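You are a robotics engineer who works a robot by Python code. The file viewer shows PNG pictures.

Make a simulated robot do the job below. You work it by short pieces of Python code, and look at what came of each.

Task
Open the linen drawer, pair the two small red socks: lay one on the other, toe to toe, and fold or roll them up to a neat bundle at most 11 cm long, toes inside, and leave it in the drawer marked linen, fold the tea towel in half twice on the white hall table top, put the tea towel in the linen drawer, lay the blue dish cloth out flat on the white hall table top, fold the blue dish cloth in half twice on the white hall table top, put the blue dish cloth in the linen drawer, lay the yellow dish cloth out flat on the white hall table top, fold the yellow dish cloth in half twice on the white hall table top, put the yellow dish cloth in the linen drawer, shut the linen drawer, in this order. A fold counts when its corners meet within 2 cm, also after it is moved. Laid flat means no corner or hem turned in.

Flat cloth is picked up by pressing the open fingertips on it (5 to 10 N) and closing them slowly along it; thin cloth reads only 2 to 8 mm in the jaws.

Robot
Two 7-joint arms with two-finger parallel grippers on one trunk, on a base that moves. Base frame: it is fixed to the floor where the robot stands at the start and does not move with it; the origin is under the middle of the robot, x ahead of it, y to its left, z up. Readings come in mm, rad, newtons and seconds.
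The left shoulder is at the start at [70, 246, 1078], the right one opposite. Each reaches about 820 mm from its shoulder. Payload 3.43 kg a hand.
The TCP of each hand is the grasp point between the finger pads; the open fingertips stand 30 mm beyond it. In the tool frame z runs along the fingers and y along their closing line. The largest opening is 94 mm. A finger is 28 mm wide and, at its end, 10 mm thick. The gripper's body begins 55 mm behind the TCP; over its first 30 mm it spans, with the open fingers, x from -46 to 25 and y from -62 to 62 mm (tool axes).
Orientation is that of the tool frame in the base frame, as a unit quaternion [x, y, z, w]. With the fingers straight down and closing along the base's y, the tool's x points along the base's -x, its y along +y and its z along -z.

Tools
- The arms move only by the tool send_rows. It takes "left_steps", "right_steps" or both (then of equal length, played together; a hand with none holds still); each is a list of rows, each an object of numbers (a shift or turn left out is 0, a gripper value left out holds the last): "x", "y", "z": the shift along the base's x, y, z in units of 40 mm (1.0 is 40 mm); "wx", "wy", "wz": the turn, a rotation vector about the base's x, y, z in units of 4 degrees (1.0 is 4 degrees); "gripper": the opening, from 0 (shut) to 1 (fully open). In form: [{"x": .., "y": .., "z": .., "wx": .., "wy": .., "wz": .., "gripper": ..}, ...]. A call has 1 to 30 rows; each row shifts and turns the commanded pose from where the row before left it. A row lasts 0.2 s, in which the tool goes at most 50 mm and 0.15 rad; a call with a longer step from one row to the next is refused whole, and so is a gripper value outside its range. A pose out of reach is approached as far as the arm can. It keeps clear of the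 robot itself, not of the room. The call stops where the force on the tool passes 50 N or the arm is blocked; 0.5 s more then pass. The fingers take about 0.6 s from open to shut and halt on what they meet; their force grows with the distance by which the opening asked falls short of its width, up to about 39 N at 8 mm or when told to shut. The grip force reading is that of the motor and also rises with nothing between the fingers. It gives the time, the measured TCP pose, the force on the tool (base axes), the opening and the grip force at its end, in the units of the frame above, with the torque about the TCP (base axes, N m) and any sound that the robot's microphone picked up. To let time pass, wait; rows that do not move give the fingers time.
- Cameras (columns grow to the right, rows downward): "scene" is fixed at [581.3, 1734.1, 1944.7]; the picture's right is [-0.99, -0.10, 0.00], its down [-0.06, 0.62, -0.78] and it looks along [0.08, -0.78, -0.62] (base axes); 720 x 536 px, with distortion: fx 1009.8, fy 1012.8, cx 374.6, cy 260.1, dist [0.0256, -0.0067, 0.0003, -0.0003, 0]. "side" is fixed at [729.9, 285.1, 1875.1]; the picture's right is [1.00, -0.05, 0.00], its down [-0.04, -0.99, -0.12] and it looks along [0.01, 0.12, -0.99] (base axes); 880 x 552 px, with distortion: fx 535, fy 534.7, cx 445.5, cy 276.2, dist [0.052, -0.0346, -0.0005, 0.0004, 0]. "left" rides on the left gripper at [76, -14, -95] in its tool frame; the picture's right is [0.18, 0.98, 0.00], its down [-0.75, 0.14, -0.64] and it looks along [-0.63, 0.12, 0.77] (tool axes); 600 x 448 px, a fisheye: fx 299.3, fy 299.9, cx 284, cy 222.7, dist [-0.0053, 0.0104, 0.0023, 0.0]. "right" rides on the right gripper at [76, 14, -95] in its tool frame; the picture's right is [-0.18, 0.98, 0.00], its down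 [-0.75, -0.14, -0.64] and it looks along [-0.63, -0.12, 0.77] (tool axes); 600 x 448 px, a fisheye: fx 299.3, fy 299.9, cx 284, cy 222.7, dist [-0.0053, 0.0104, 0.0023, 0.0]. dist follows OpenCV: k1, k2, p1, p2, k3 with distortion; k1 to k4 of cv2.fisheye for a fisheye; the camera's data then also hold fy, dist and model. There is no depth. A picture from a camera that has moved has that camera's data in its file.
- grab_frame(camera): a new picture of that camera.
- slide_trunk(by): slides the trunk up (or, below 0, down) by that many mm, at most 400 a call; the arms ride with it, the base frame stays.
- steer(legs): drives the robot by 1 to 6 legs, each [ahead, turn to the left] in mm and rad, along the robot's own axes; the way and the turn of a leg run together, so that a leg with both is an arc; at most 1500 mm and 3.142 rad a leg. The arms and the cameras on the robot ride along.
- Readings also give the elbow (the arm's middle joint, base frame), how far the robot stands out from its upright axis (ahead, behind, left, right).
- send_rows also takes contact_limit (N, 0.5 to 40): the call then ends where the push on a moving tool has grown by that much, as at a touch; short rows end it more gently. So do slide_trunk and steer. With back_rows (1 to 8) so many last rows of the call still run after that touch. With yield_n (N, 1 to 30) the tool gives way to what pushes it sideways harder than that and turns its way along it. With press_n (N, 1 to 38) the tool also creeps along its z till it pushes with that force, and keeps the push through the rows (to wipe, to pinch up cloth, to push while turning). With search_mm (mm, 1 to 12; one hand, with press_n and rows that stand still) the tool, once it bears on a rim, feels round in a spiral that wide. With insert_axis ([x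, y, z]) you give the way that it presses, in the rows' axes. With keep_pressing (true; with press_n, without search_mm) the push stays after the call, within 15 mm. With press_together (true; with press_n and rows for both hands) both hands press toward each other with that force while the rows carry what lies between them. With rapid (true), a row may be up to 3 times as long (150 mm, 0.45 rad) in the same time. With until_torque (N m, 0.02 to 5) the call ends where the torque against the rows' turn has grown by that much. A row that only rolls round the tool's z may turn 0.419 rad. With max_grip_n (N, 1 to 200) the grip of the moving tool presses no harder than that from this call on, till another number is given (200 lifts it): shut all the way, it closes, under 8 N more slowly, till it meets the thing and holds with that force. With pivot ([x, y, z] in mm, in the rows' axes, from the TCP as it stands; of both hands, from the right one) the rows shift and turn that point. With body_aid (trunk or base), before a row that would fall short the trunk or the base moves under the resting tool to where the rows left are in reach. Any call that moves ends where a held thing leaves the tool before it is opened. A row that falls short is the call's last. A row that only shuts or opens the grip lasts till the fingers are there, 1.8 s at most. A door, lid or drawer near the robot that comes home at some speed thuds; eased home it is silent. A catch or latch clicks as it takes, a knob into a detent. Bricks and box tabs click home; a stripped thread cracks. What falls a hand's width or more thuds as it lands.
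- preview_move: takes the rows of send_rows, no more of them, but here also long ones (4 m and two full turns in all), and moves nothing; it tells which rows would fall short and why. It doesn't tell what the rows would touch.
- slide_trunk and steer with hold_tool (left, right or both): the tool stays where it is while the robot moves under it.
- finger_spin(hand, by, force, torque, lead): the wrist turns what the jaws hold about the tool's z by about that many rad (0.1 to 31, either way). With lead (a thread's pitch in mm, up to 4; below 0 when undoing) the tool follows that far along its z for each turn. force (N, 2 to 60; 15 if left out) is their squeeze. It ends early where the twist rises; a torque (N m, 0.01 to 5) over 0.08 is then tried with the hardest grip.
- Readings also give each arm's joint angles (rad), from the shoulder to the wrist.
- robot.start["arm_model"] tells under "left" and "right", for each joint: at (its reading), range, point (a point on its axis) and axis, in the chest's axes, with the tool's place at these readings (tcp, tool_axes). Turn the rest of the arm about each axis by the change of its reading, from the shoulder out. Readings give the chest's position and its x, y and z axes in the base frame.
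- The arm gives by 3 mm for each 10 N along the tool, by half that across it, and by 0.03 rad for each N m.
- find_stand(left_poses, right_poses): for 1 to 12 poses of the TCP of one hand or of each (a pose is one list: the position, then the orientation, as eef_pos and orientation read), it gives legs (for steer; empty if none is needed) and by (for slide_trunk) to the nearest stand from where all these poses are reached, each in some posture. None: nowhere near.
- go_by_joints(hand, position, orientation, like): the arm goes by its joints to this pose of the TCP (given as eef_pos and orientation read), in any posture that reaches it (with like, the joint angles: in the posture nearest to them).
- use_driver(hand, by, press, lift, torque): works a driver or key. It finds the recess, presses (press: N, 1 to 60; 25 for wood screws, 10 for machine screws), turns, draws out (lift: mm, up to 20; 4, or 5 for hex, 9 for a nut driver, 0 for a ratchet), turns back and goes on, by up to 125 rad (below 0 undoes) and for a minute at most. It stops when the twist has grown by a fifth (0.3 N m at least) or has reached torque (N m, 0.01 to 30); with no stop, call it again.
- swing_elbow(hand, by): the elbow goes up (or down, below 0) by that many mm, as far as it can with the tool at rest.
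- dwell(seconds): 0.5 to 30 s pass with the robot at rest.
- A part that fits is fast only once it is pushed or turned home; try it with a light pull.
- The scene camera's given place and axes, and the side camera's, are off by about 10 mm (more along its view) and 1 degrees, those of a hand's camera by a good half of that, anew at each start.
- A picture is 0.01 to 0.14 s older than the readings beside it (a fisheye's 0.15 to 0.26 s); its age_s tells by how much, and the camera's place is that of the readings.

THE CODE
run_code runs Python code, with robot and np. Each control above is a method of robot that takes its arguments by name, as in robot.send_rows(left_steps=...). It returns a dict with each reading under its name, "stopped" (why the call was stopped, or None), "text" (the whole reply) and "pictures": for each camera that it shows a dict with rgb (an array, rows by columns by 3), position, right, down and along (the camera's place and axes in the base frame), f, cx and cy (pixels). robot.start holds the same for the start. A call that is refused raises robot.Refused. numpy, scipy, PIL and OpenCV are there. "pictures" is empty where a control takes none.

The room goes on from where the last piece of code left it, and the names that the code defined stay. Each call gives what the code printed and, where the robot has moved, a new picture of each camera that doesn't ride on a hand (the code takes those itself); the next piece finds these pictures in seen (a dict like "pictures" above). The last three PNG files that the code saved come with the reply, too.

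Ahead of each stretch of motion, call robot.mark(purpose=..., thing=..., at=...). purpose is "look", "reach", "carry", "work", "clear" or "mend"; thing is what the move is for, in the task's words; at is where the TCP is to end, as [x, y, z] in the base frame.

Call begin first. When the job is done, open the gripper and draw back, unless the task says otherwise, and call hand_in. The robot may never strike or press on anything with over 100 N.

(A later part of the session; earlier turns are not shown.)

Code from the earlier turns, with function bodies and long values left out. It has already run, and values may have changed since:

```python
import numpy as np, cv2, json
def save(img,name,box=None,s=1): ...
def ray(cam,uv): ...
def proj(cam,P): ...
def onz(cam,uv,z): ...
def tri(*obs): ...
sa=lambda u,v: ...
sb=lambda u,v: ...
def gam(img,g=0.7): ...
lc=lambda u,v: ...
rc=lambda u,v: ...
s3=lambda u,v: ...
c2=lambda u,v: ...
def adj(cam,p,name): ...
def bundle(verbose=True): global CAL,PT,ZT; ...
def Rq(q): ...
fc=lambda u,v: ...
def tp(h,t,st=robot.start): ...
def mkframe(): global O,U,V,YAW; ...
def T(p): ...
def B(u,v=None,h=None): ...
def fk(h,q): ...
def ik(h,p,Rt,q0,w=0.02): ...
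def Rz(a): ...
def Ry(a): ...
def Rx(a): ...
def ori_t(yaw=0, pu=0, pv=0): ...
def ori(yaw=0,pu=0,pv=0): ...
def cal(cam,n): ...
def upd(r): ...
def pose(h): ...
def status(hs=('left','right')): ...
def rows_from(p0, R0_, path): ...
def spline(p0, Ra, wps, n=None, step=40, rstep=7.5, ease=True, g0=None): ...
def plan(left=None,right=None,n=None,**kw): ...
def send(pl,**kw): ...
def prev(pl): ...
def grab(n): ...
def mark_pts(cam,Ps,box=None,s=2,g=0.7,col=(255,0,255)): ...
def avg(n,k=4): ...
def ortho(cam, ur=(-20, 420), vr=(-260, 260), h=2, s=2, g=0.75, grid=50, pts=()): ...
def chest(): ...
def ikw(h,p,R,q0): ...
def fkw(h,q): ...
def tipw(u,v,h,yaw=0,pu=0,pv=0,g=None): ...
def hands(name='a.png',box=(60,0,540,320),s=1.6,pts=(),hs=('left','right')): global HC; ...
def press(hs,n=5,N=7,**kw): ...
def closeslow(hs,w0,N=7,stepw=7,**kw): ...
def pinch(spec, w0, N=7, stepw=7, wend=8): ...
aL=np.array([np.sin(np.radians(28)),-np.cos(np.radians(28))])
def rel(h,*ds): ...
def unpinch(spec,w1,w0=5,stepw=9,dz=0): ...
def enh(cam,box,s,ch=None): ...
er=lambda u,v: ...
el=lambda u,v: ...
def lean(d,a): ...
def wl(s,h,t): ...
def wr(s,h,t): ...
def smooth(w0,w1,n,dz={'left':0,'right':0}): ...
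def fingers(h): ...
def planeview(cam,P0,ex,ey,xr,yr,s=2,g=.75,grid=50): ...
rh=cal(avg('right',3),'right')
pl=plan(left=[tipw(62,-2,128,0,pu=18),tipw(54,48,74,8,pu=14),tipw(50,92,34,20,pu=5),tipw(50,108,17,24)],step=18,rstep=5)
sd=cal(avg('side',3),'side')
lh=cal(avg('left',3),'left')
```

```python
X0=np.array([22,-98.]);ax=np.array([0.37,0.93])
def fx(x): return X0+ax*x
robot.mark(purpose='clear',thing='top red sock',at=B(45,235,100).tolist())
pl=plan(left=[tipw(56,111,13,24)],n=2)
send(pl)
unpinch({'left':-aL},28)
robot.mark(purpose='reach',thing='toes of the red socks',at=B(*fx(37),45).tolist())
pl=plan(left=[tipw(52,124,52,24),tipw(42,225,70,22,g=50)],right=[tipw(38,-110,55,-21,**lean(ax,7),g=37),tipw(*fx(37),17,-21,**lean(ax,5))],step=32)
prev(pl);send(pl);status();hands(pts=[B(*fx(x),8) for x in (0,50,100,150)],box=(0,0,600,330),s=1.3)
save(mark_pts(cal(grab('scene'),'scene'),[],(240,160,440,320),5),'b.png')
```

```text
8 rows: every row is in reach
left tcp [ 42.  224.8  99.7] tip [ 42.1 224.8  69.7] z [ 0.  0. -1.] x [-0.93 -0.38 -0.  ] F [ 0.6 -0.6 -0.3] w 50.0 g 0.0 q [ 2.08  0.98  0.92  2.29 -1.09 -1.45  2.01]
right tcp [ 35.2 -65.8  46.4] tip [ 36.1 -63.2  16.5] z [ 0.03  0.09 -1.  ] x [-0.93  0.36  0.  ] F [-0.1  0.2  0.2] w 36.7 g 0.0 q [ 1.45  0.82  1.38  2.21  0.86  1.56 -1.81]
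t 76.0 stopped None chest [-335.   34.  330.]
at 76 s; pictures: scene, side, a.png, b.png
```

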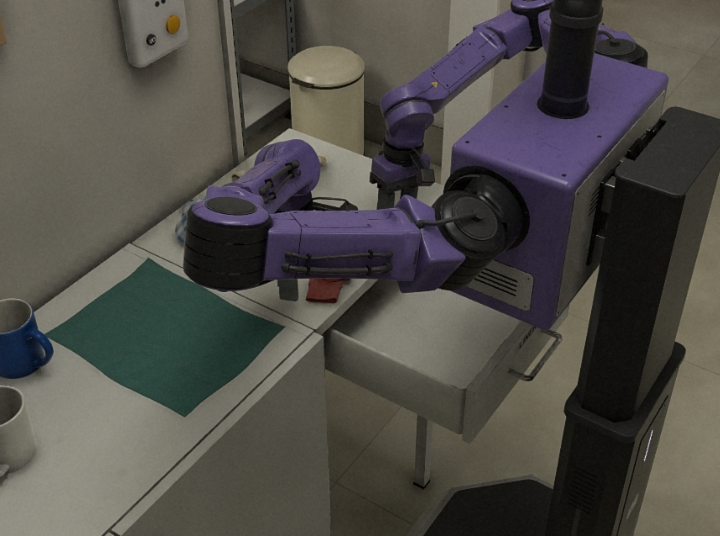

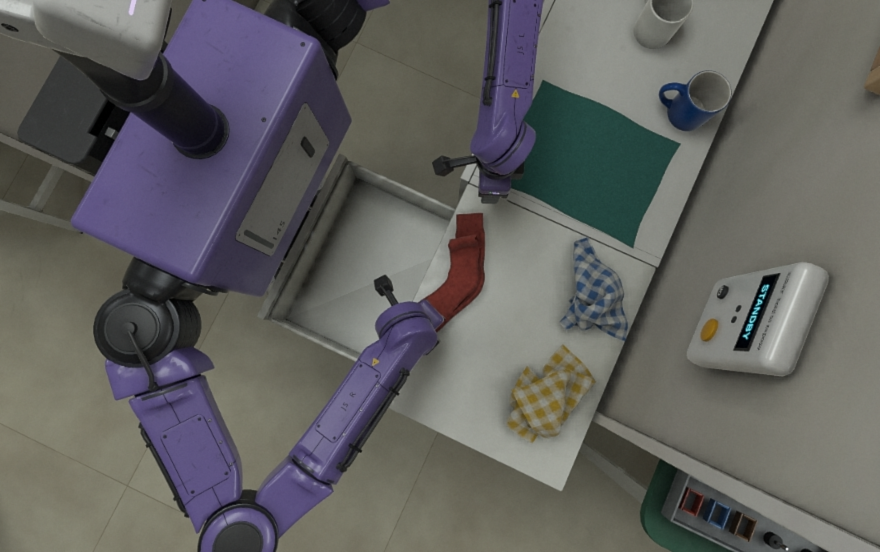

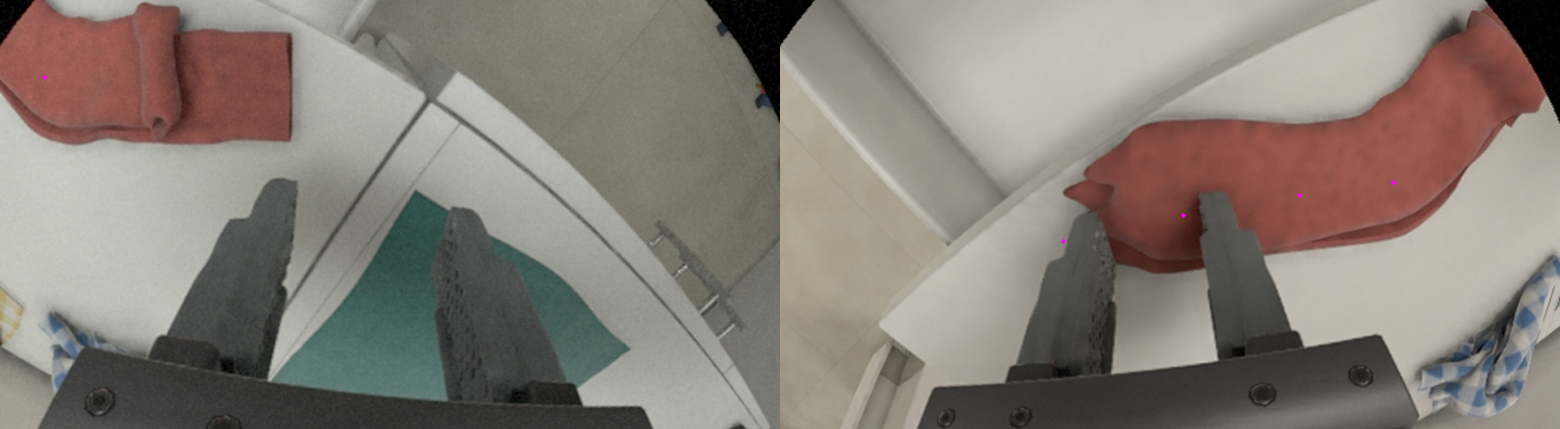

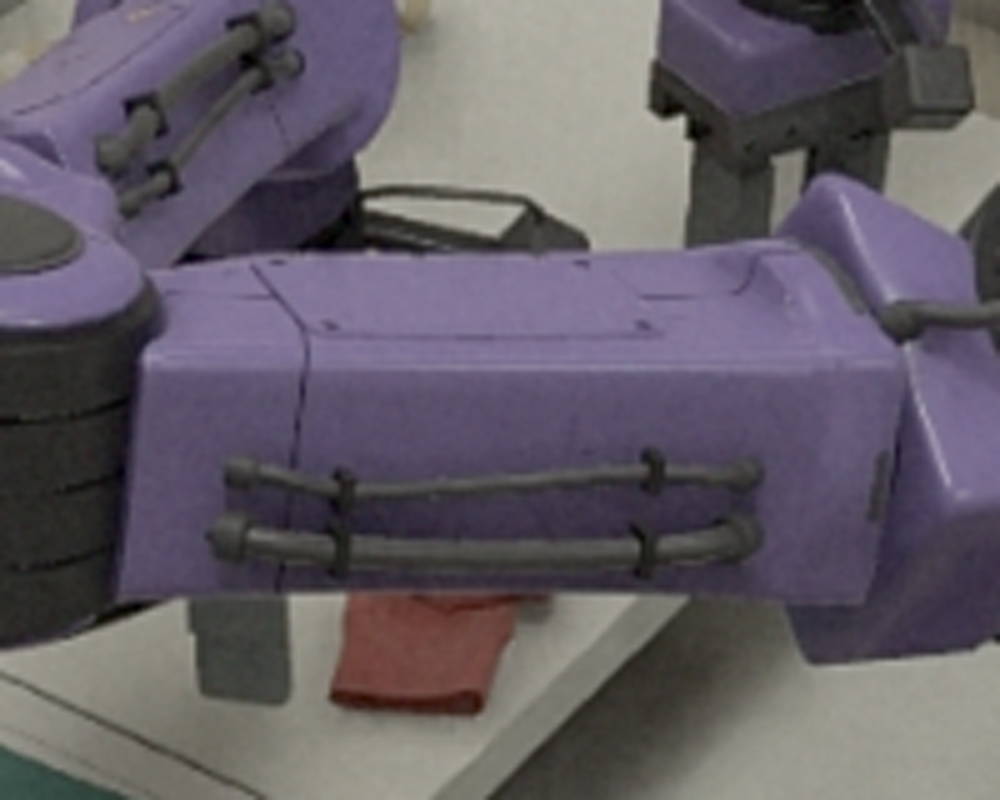

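```python
send(plan(right=[tipw(*fx(41),11,-21,**lean(ax,5))],n=1))
press(['right'],4,N=7);status(['right'])
pinch({'right':ax},37,wend=10);status(['right'])
hands(box=(0,0,600,330),s=1.3)
```

```text
right tcp [ 35.7 -61.5  37. ] tip [ 36.7 -59.1   7.1] z [ 0.03  0.08 -1.  ] x [-0.93  0.36 -0.  ] F [ 0.4 -1.4  8.5] w 36.7 g 0.1 q [ 1.44  0.79  1.37  2.19  0.84  1.55 -1.79]
t 77.8 stopped None chest [-336.   34.  330.]
right tcp [ 40.3 -49.5  36.3] tip [ 41.4 -47.2   6.4] z [ 0.04  0.08 -1.  ] x [-0.93  0.36 -0.01] F [-0.5 -1.6  5.1] w 7.2 g 4.3 q [ 1.44  0.74  1.37  2.16  0.84  1.56 -1.78]
t 79.1 stopped None chest [-335.   35.  330.]
at 79 s; pictures: scene, side, a.png
```

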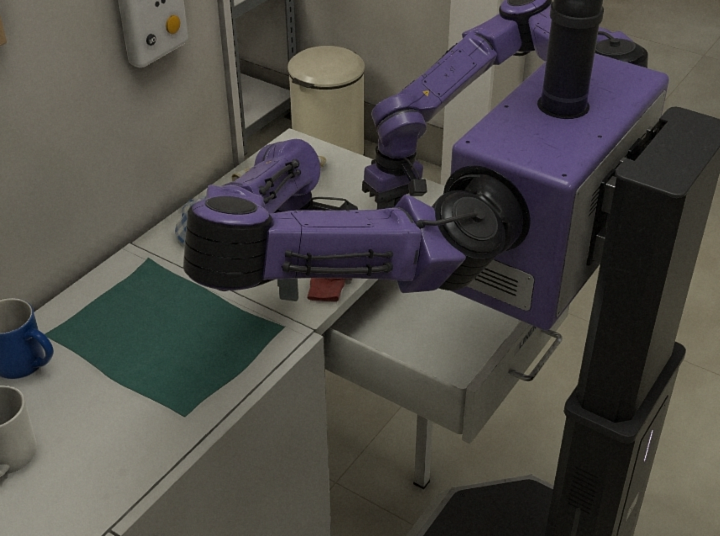

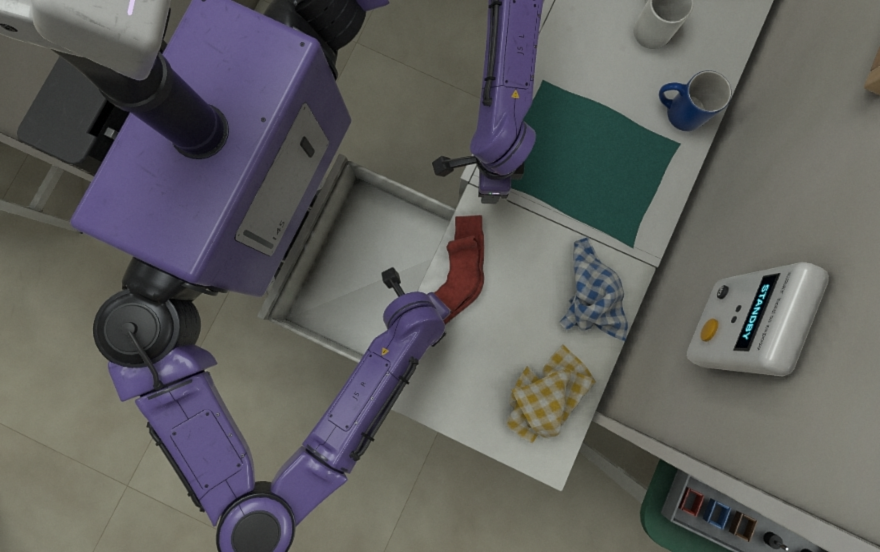

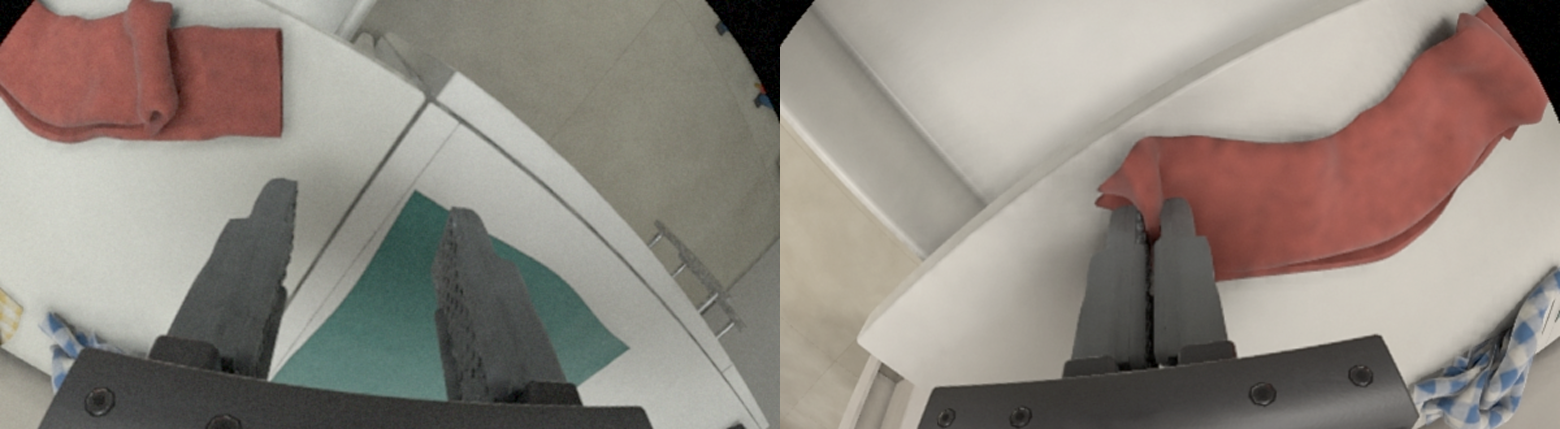

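```python
robot.mark(purpose='work',thing='red socks, toe fold',at=B(*fx(120),58).tolist())
pl=plan(right=[tipw(*fx(64),32,-21,**lean(ax,0)),tipw(*fx(92),48,-21,**lean(ax,-10)),tipw(*fx(114),40,-21,**lean(ax,-10)),tipw(*fx(122),27,-21,**lean(ax,-5))],step=13,rstep=5)
prev(pl);send(pl);status(['right'])
def look(h='right',box=(100,40,520,300)):
    c=cal(avg(h,3),h);save(mark_pts(c,[],box,2.5),'a.png');save(enh(c,box,2.5),'b.png');return c
rh=look()
```

```text
9 rows: every row is in reach
right tcp [68.4 18.4 54.9] tip [67.3 16.1 25. ] z [-0.04 -0.08 -1.  ] x [-0.93  0.36  0.01] F [-0.   0.2  0.5] w 6.8 g 3.7 q [ 1.53  0.37  1.37  1.83  0.97  1.75 -1.84]
t 81.3 stopped None chest [-335.   35.  330.]
at 81 s; pictures: scene, side, a.png, b.png
```

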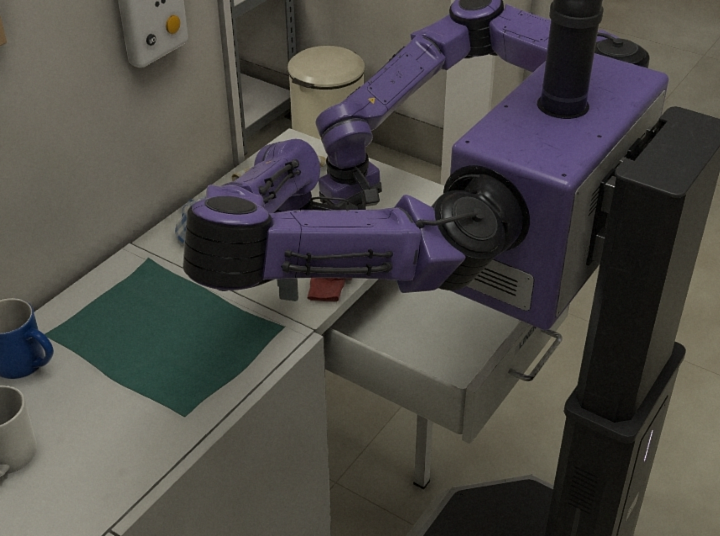

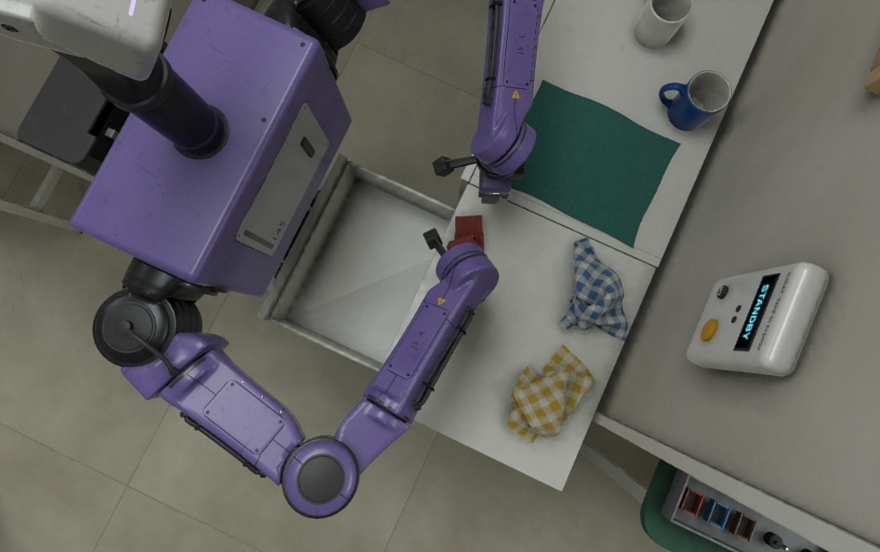

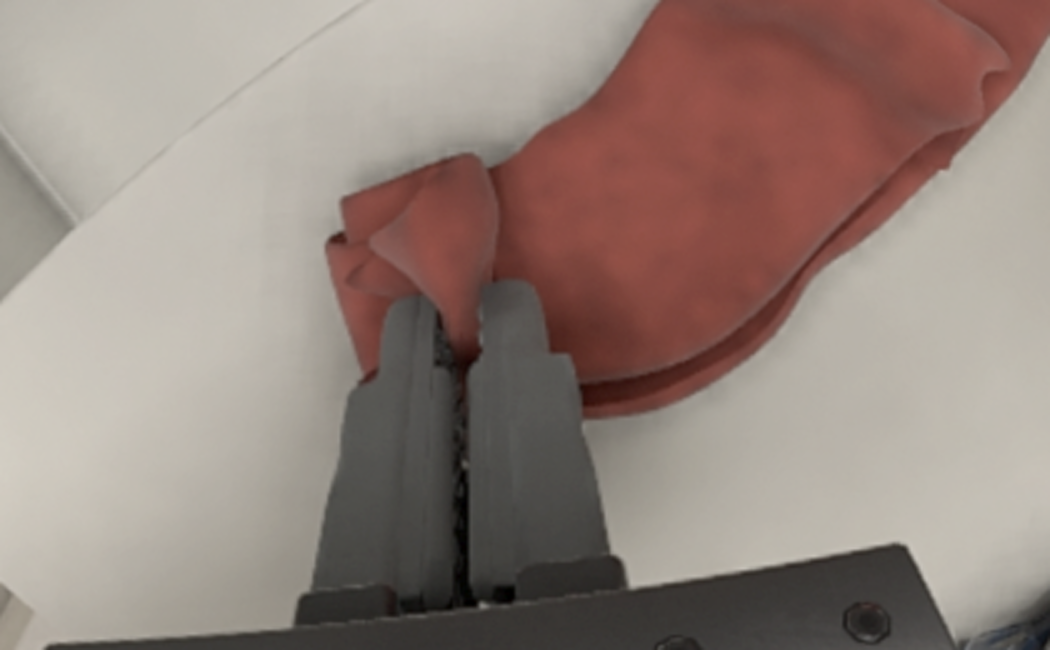

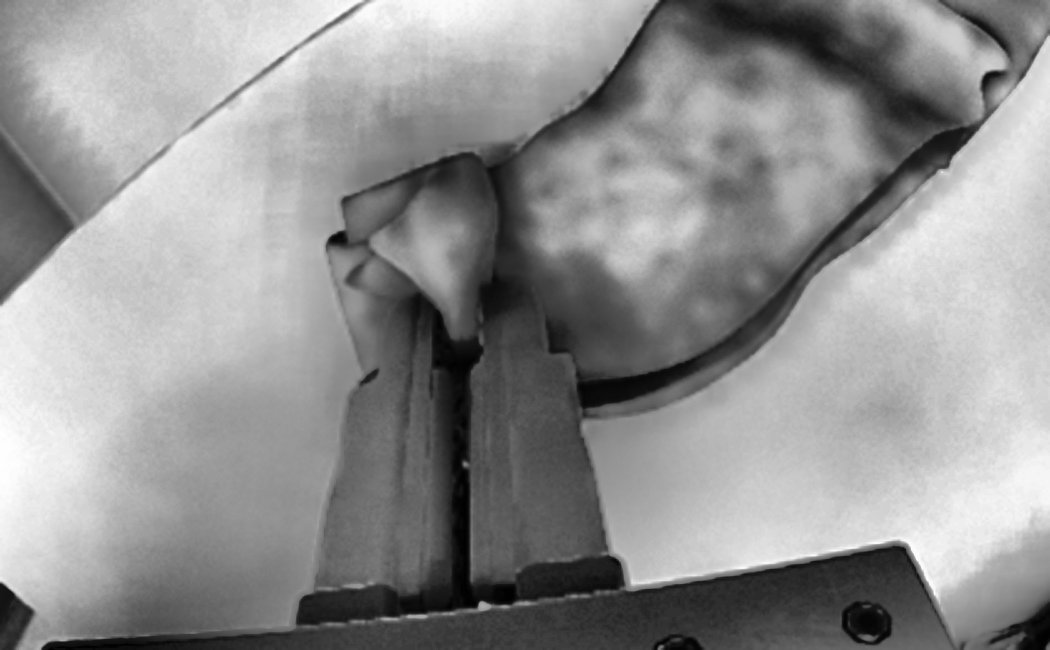

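```python
robot.mark(purpose='work',thing='red socks, toe fold',at=B(*fx(180),55).tolist())
unpinch({'right':ax},46,w0=7,stepw=13)
pl=plan(right=[tipw(*fx(160),25,-21,**lean(ax,0)),tipw(*fx(184),24,-21,**lean(ax,0))],step=9)
send(pl);status(['right'])
rh=look()
```

```text
right tcp [89.9 73.  53.5] tip [90.  73.  23.5] z [ 0.  0. -1.] x [-0.93  0.36 -0.  ] F [-0.  -0.8  0. ] w 46.1 g 0.1 q [ 1.48  0.24  1.42  1.68  0.94  1.7  -1.84]
t 84.0 stopped None chest [-335.   35.  330.]
at 86 s; pictures: scene, side, a.png, b.png
```

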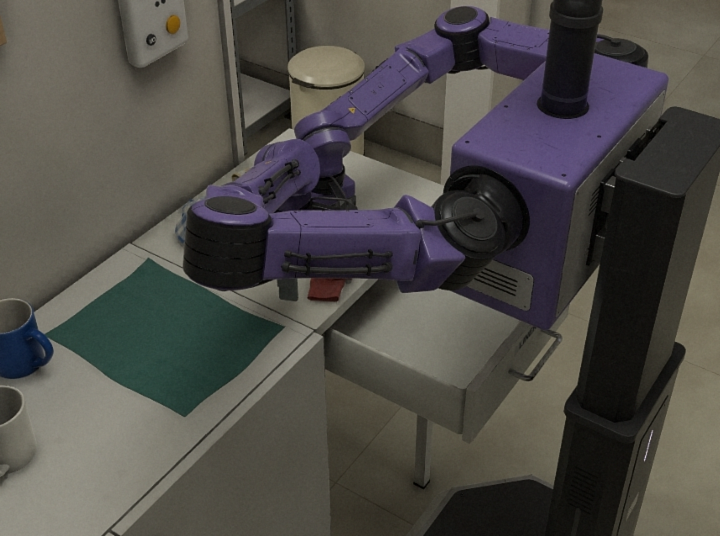

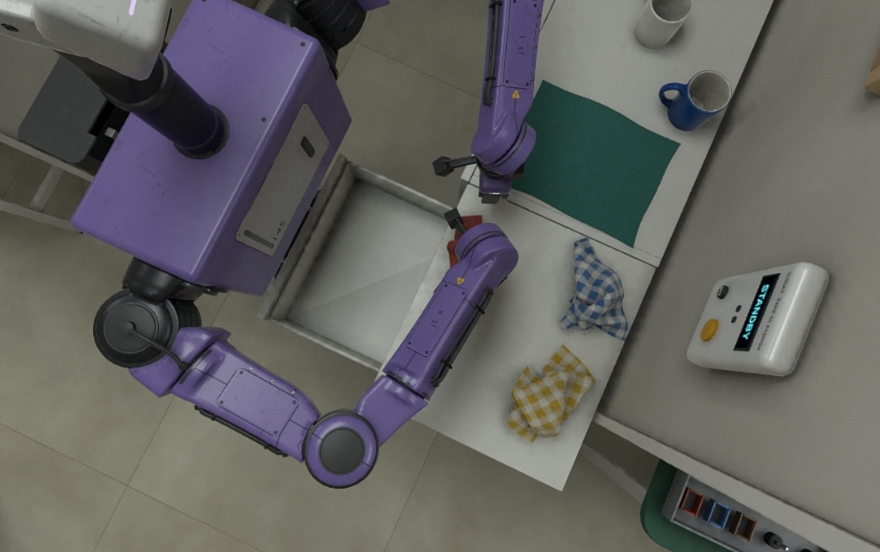

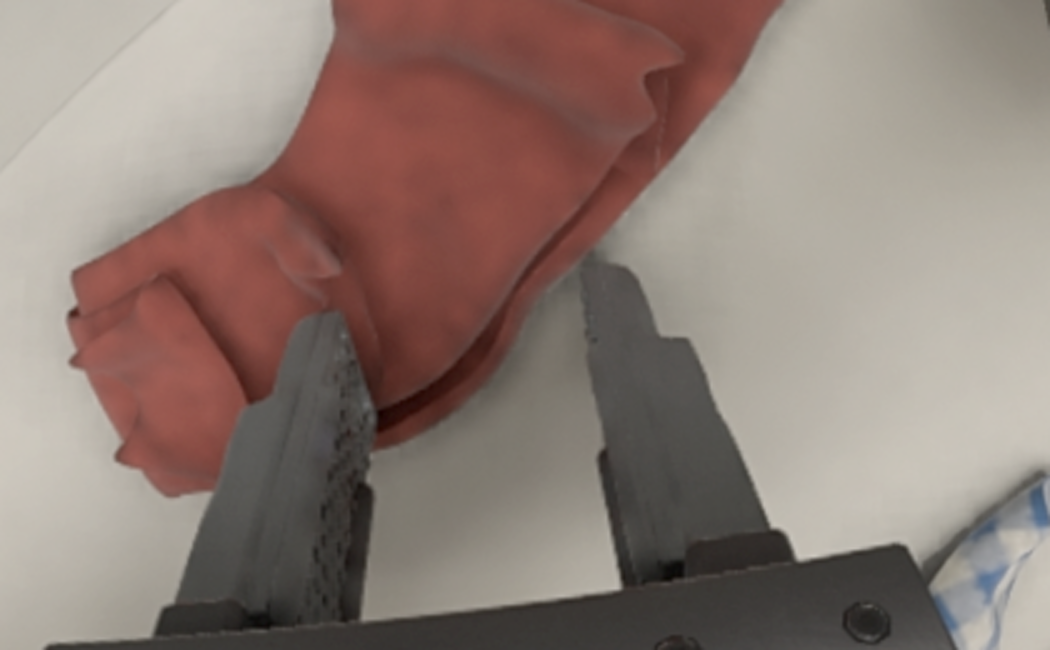

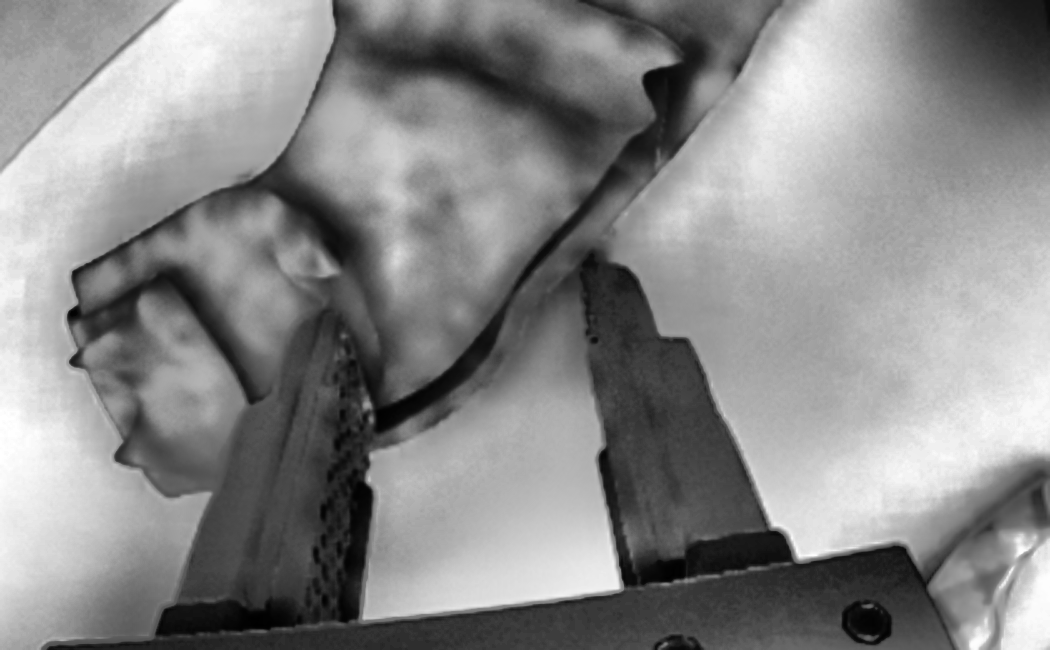

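```python
lh=cal(avg('left',3),'left')
save(np.hstack([ortho(rh,(0,130),(-50,140),h=hh,s=4,grid=20,pts=[fx(x) for x in (80,100,120,140,160)]) for hh in (14,24)]),'a.png')
save(mark_pts(lh,[],(0,0,300,200),3),'b.png')
```

```text
at 90 s; pictures: a.png, b.png
```

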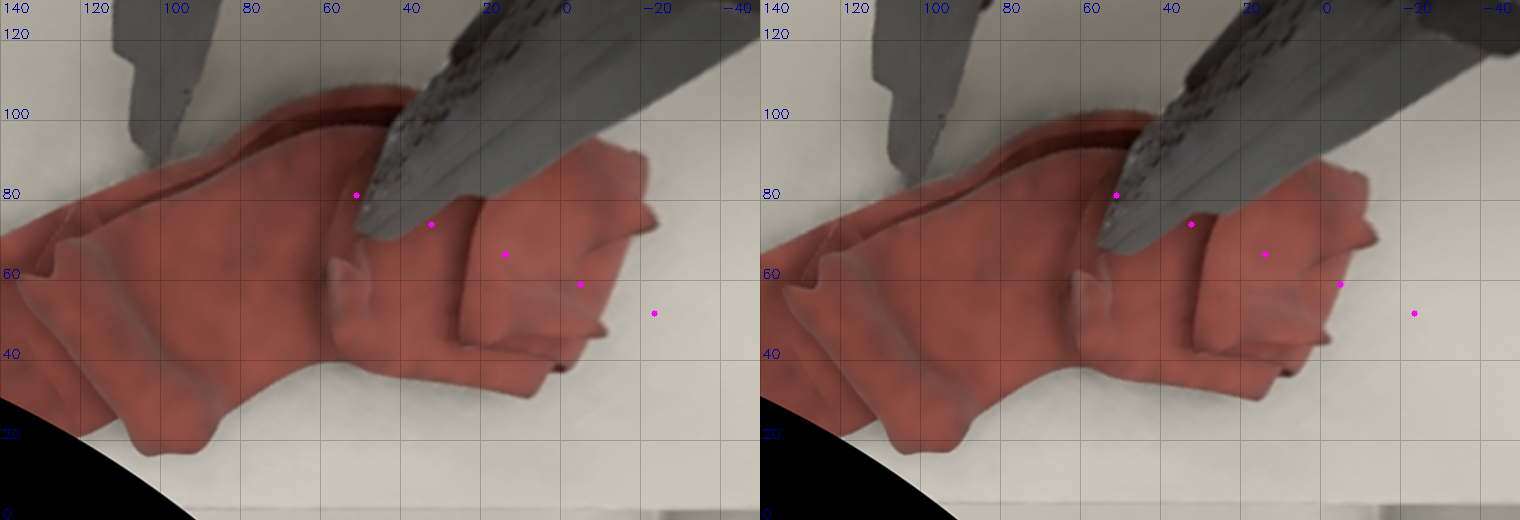

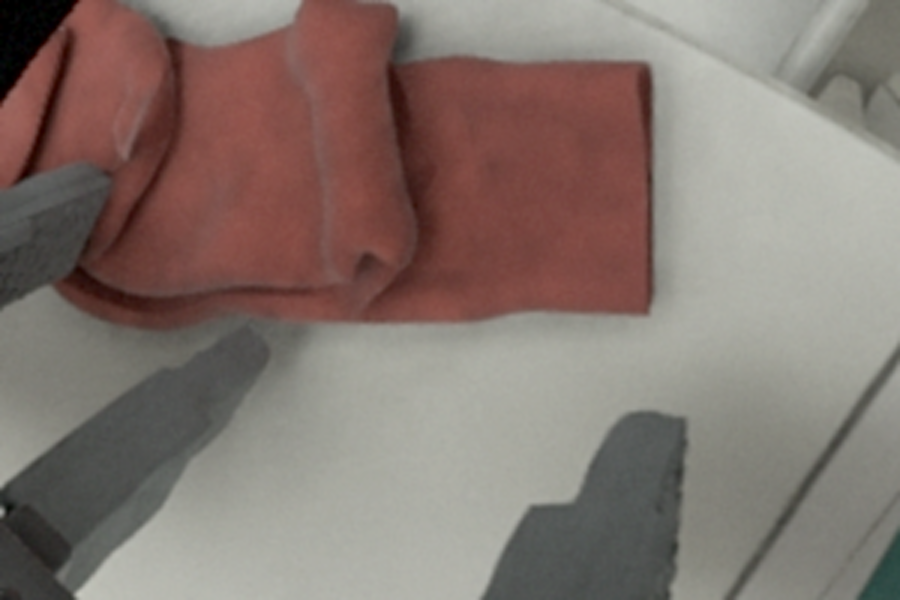

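```python
robot.mark(purpose='mend',thing='red socks, lower toe',at=B(*fx(170),48).tolist())
pl=plan(right=[tipw(*fx(165),35,-21,g=78),tipw(*fx(137),33,-21),tipw(*fx(134),18,-21)],step=14)
send(pl);status(['right'])
rh=look()
```

```text
right tcp [71.9 26.2 48.5] tip [72.  26.2 18.5] z [ 0.  0. -1.] x [-0.93  0.36 -0.  ] F [-0.2  0.4  0.3] w 77.8 g 0.1 q [ 1.48  0.4   1.4   1.86  0.93  1.67 -1.8 ]
t 91.6 stopped None chest [-335.   35.  330.]
at 92 s; pictures: scene, side, a.png, b.png
```

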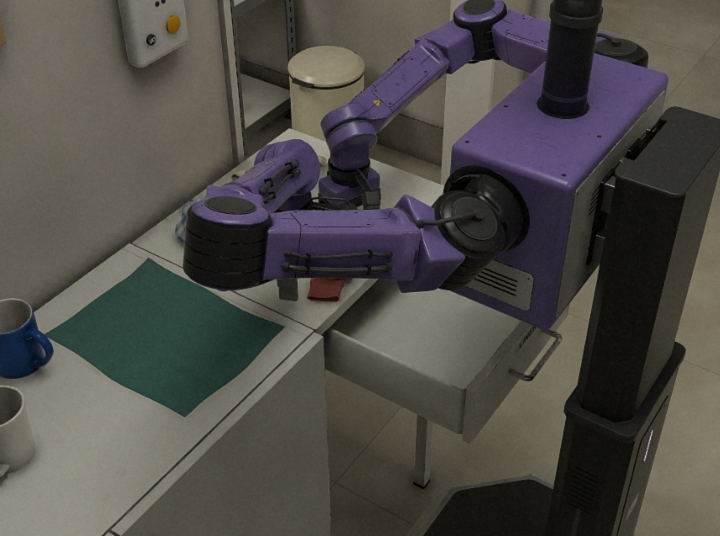

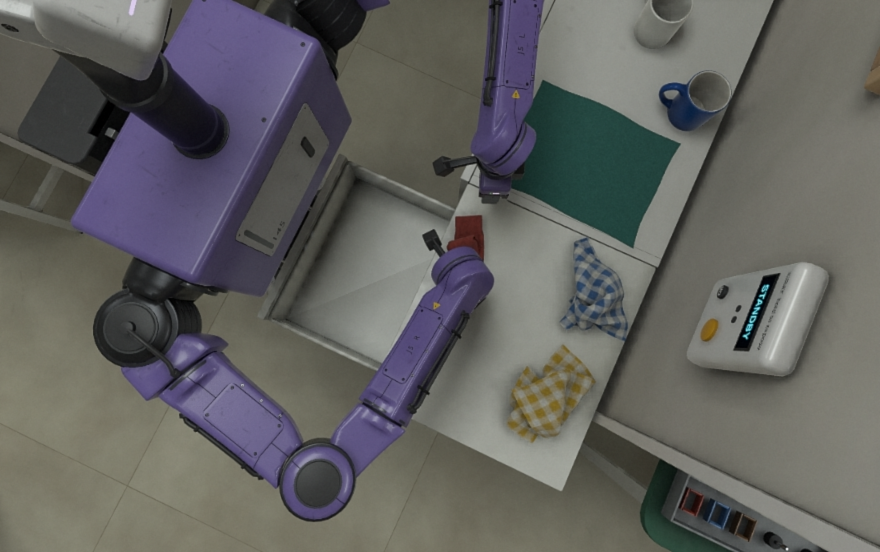

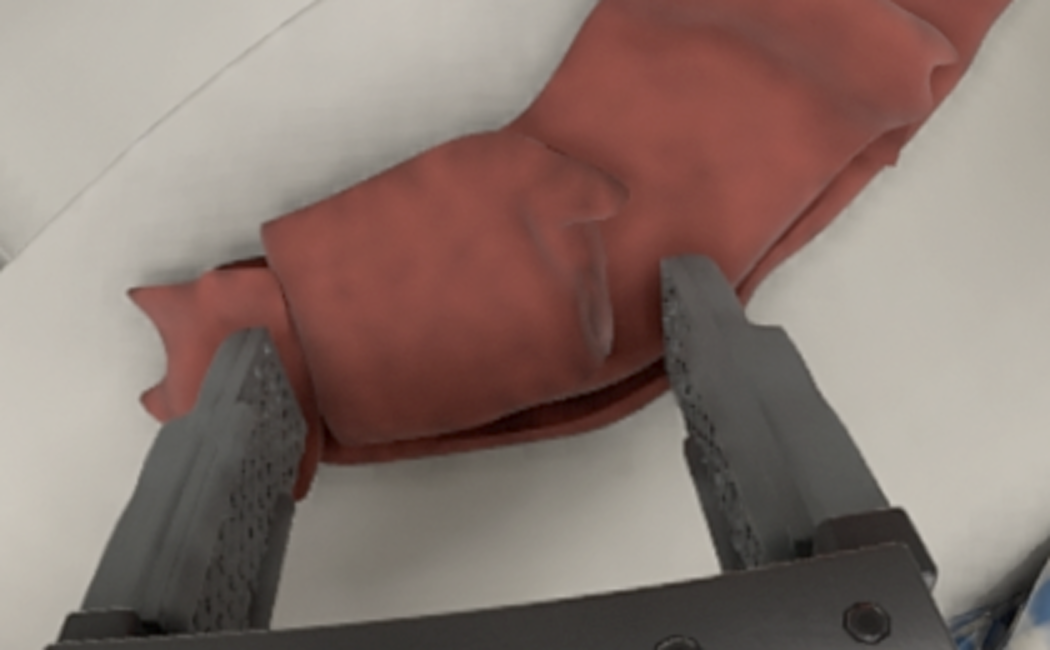

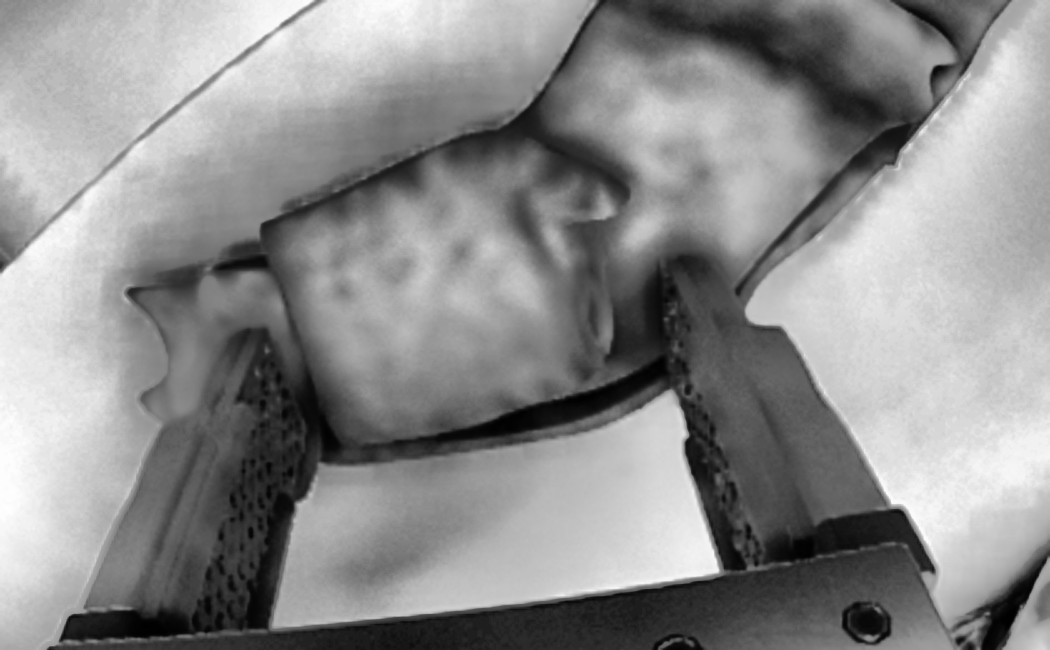

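```python
save(np.hstack([ortho(rh,(0,130),(-80,100),h=hh,s=4,grid=20,pts=[fx(x) for x in (40,60,80,100,120,140,160)]) for hh in (6,16)]),'a.png')
save(enh(rh,(130,110,290,260),7),'b.png')
```

```text
at 92 s; pictures: a.png, b.png
```

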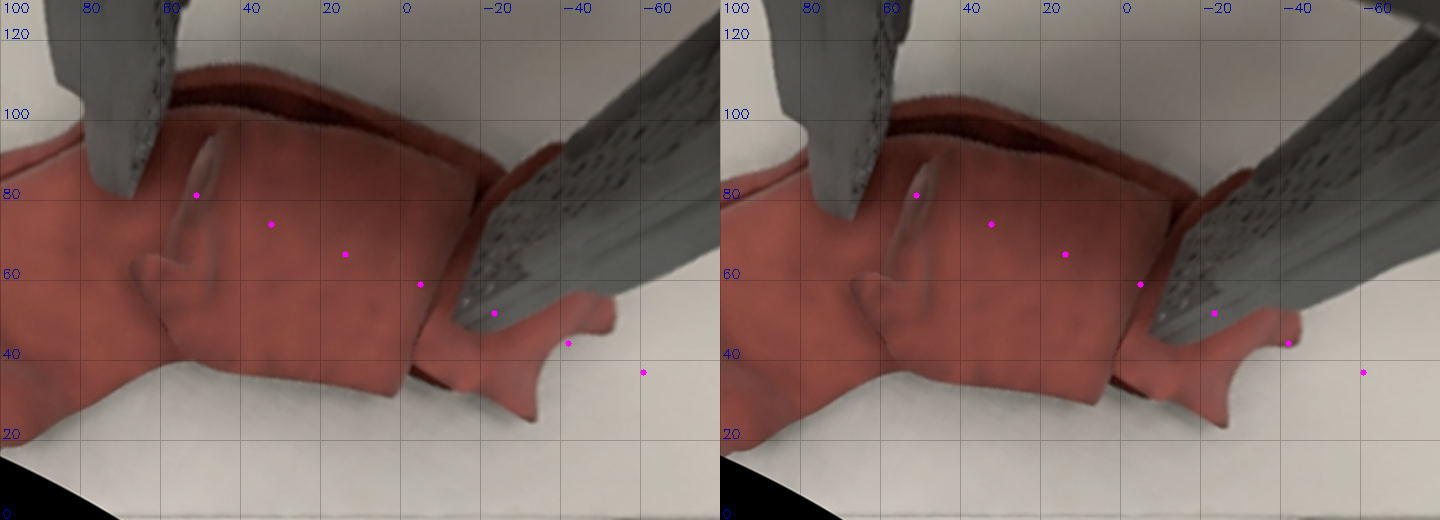

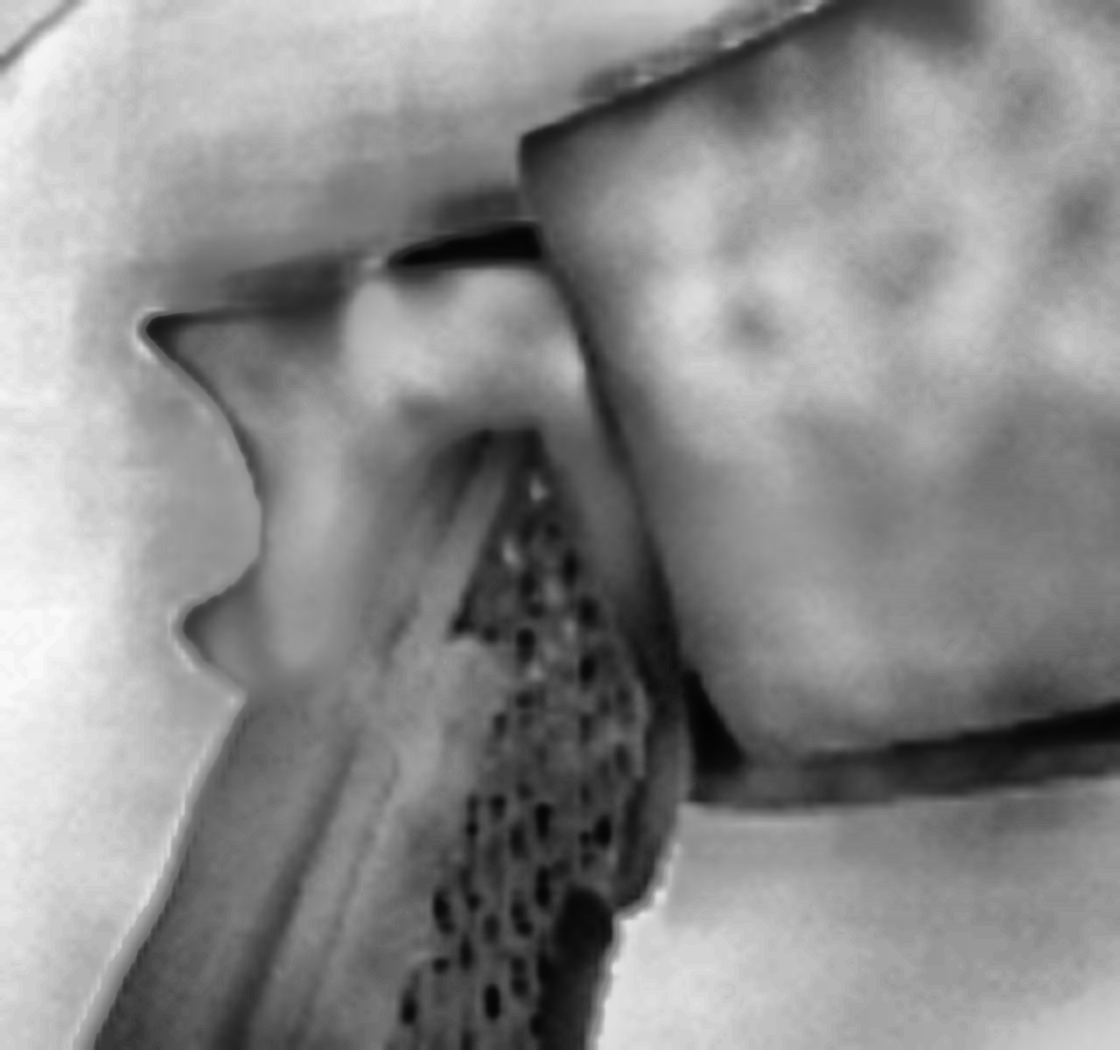

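```python
ax2=np.array([0.45,0.893]);T0=np.array([53,-15.]) # point on the toe's middle line at x=87
def gx(x): return T0+ax2*(x-87)
robot.mark(purpose='mend',thing='red socks, lower toe',at=tipw(*gx(89),19.5,-26,**lean(ax2,45))[0].tolist())
p,R=pose('right')
pl=plan(right=[(p+[0,0,20],R),tipw(*gx(75),50,-26,**lean(ax2,22),g=27),tipw(*gx(50),24,-26,**lean(ax2,45)),tipw(*gx(56),19.5,-26,**lean(ax2,45))],step=25,rstep=7)
prev(pl);send(pl);status(['right'])
rh=look(box=(140,40,480,280))
```

```text
9 rows: every row is in reach
right tcp [ 28.9 -61.9  40.8] tip [ 38.4 -42.9  19.6] z [ 0.32  0.63 -0.71] x [-0.9   0.44 -0.01] F [ 0.8 -2.   1.8] w 27.4 g 0.0 q [ 1.04  1.25  1.51  2.41  0.7   0.64 -1.52]
t 93.9 stopped None chest [-335.   34.  331.]
at 94 s; pictures: scene, side, a.png, b.png
```

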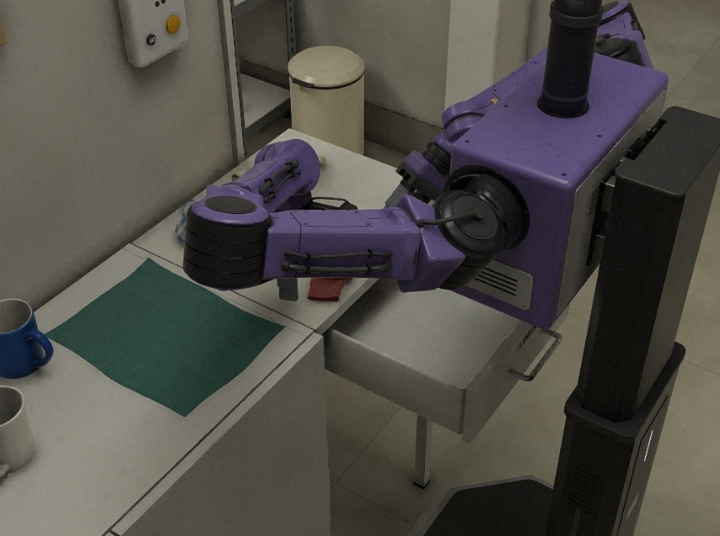

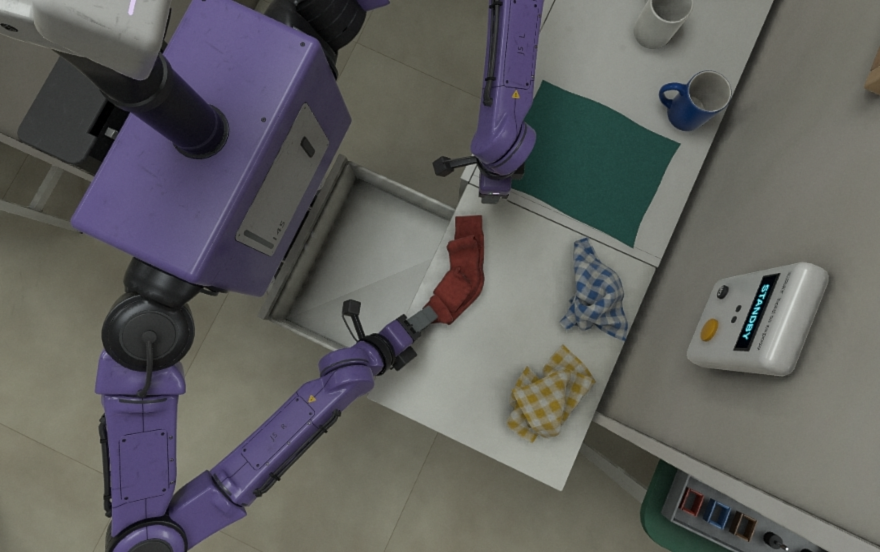

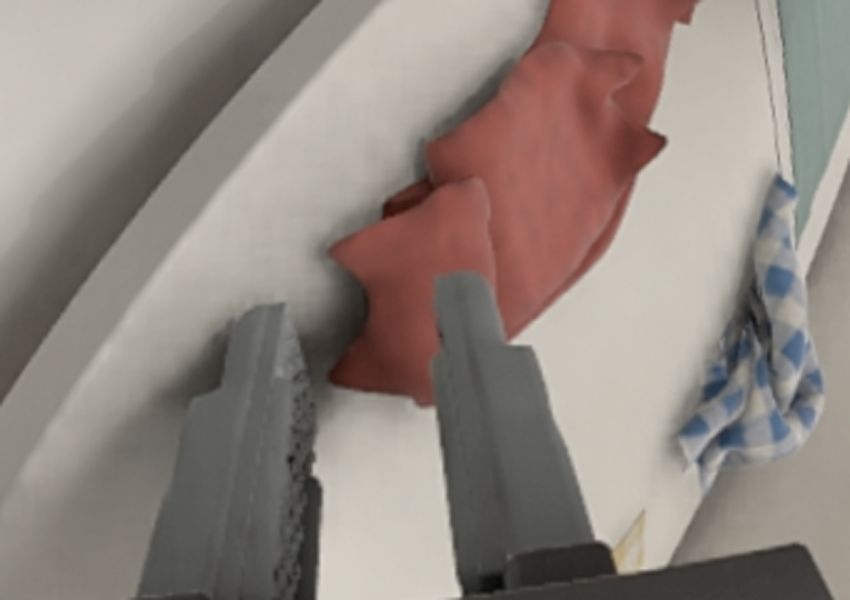

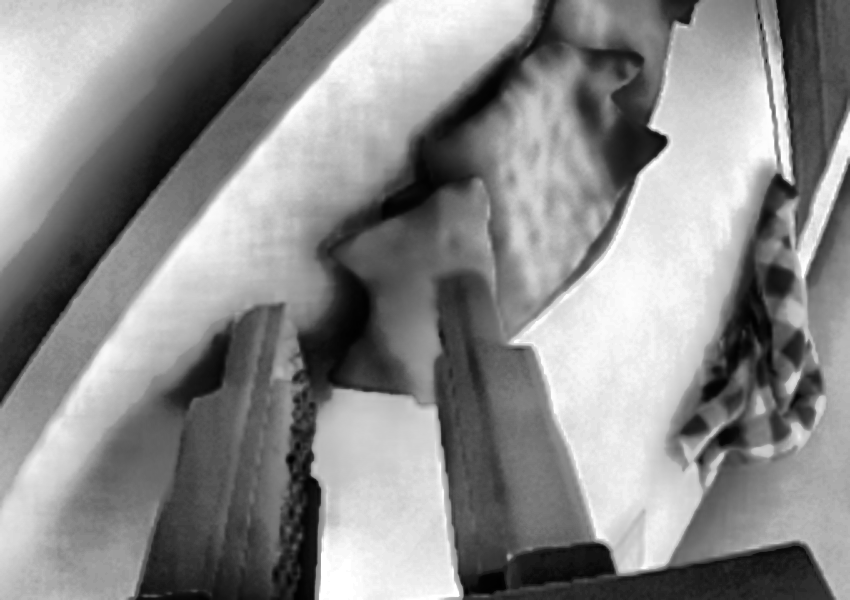

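```python
sd=cal(avg('side',4),'side');lh=cal(avg('left',3),'left')
lk=lambda u,v,box=(140,40),s=2.5:(box[0]+(u+.5)/s-.5,box[1]+(v+.5)/s-.5)
for nm,uv in (('near tip',(329,251)),('far tip',(329,378)),('notch',(367,305)),('Zbottom',(385,212)),('loop near',(482,181))):
    print(nm,[ (T(onz(rh,lk(*uv),ZT+h))[:2].round().tolist(), round(float((T(onz(rh,lk(*uv),ZT+h))[:2]-T0)@ax2+87))) for h in (3,8,14,20,28)])
save(ortho(sd,(-10,130),(-90,190),h=10,s=4,grid=20,pts=[gx(x) for x in (60,80,100,120,140,160)]),'a.png')
save(mark_pts(lh,[],(0,0,300,200),3),'b.png')
```

```text
near tip [([29.0, -29.0], 64), ([25.0, -32.0], 60), ([20.0, -34.0], 55), ([15.0, -37.0], 50), ([8.0, -41.0], 44)]
far tip [([51.0, -49.0], 56), ([46.0, -50.0], 52), ([39.0, -52.0], 48), ([33.0, -54.0], 44), ([25.0, -56.0], 38)]
notch [([48.0, -30.0], 71), ([43.0, -33.0], 67), ([37.0, -35.0], 62), ([31.0, -38.0], 57), ([23.0, -41.0], 50)]
Zbottom [([36.0, -13.0], 81), ([31.0, -16.0], 77), ([26.0, -19.0], 71), ([20.0, -23.0], 65), ([13.0, -27.0], 58)]
loop near [([56.0, 17.0], 116), ([51.0, 12.0], 110), ([44.0, 7.0], 103), ([38.0, 2.0], 95), ([29.0, -5.0], 86)]
at 94 s; pictures: a.png, b.png
```

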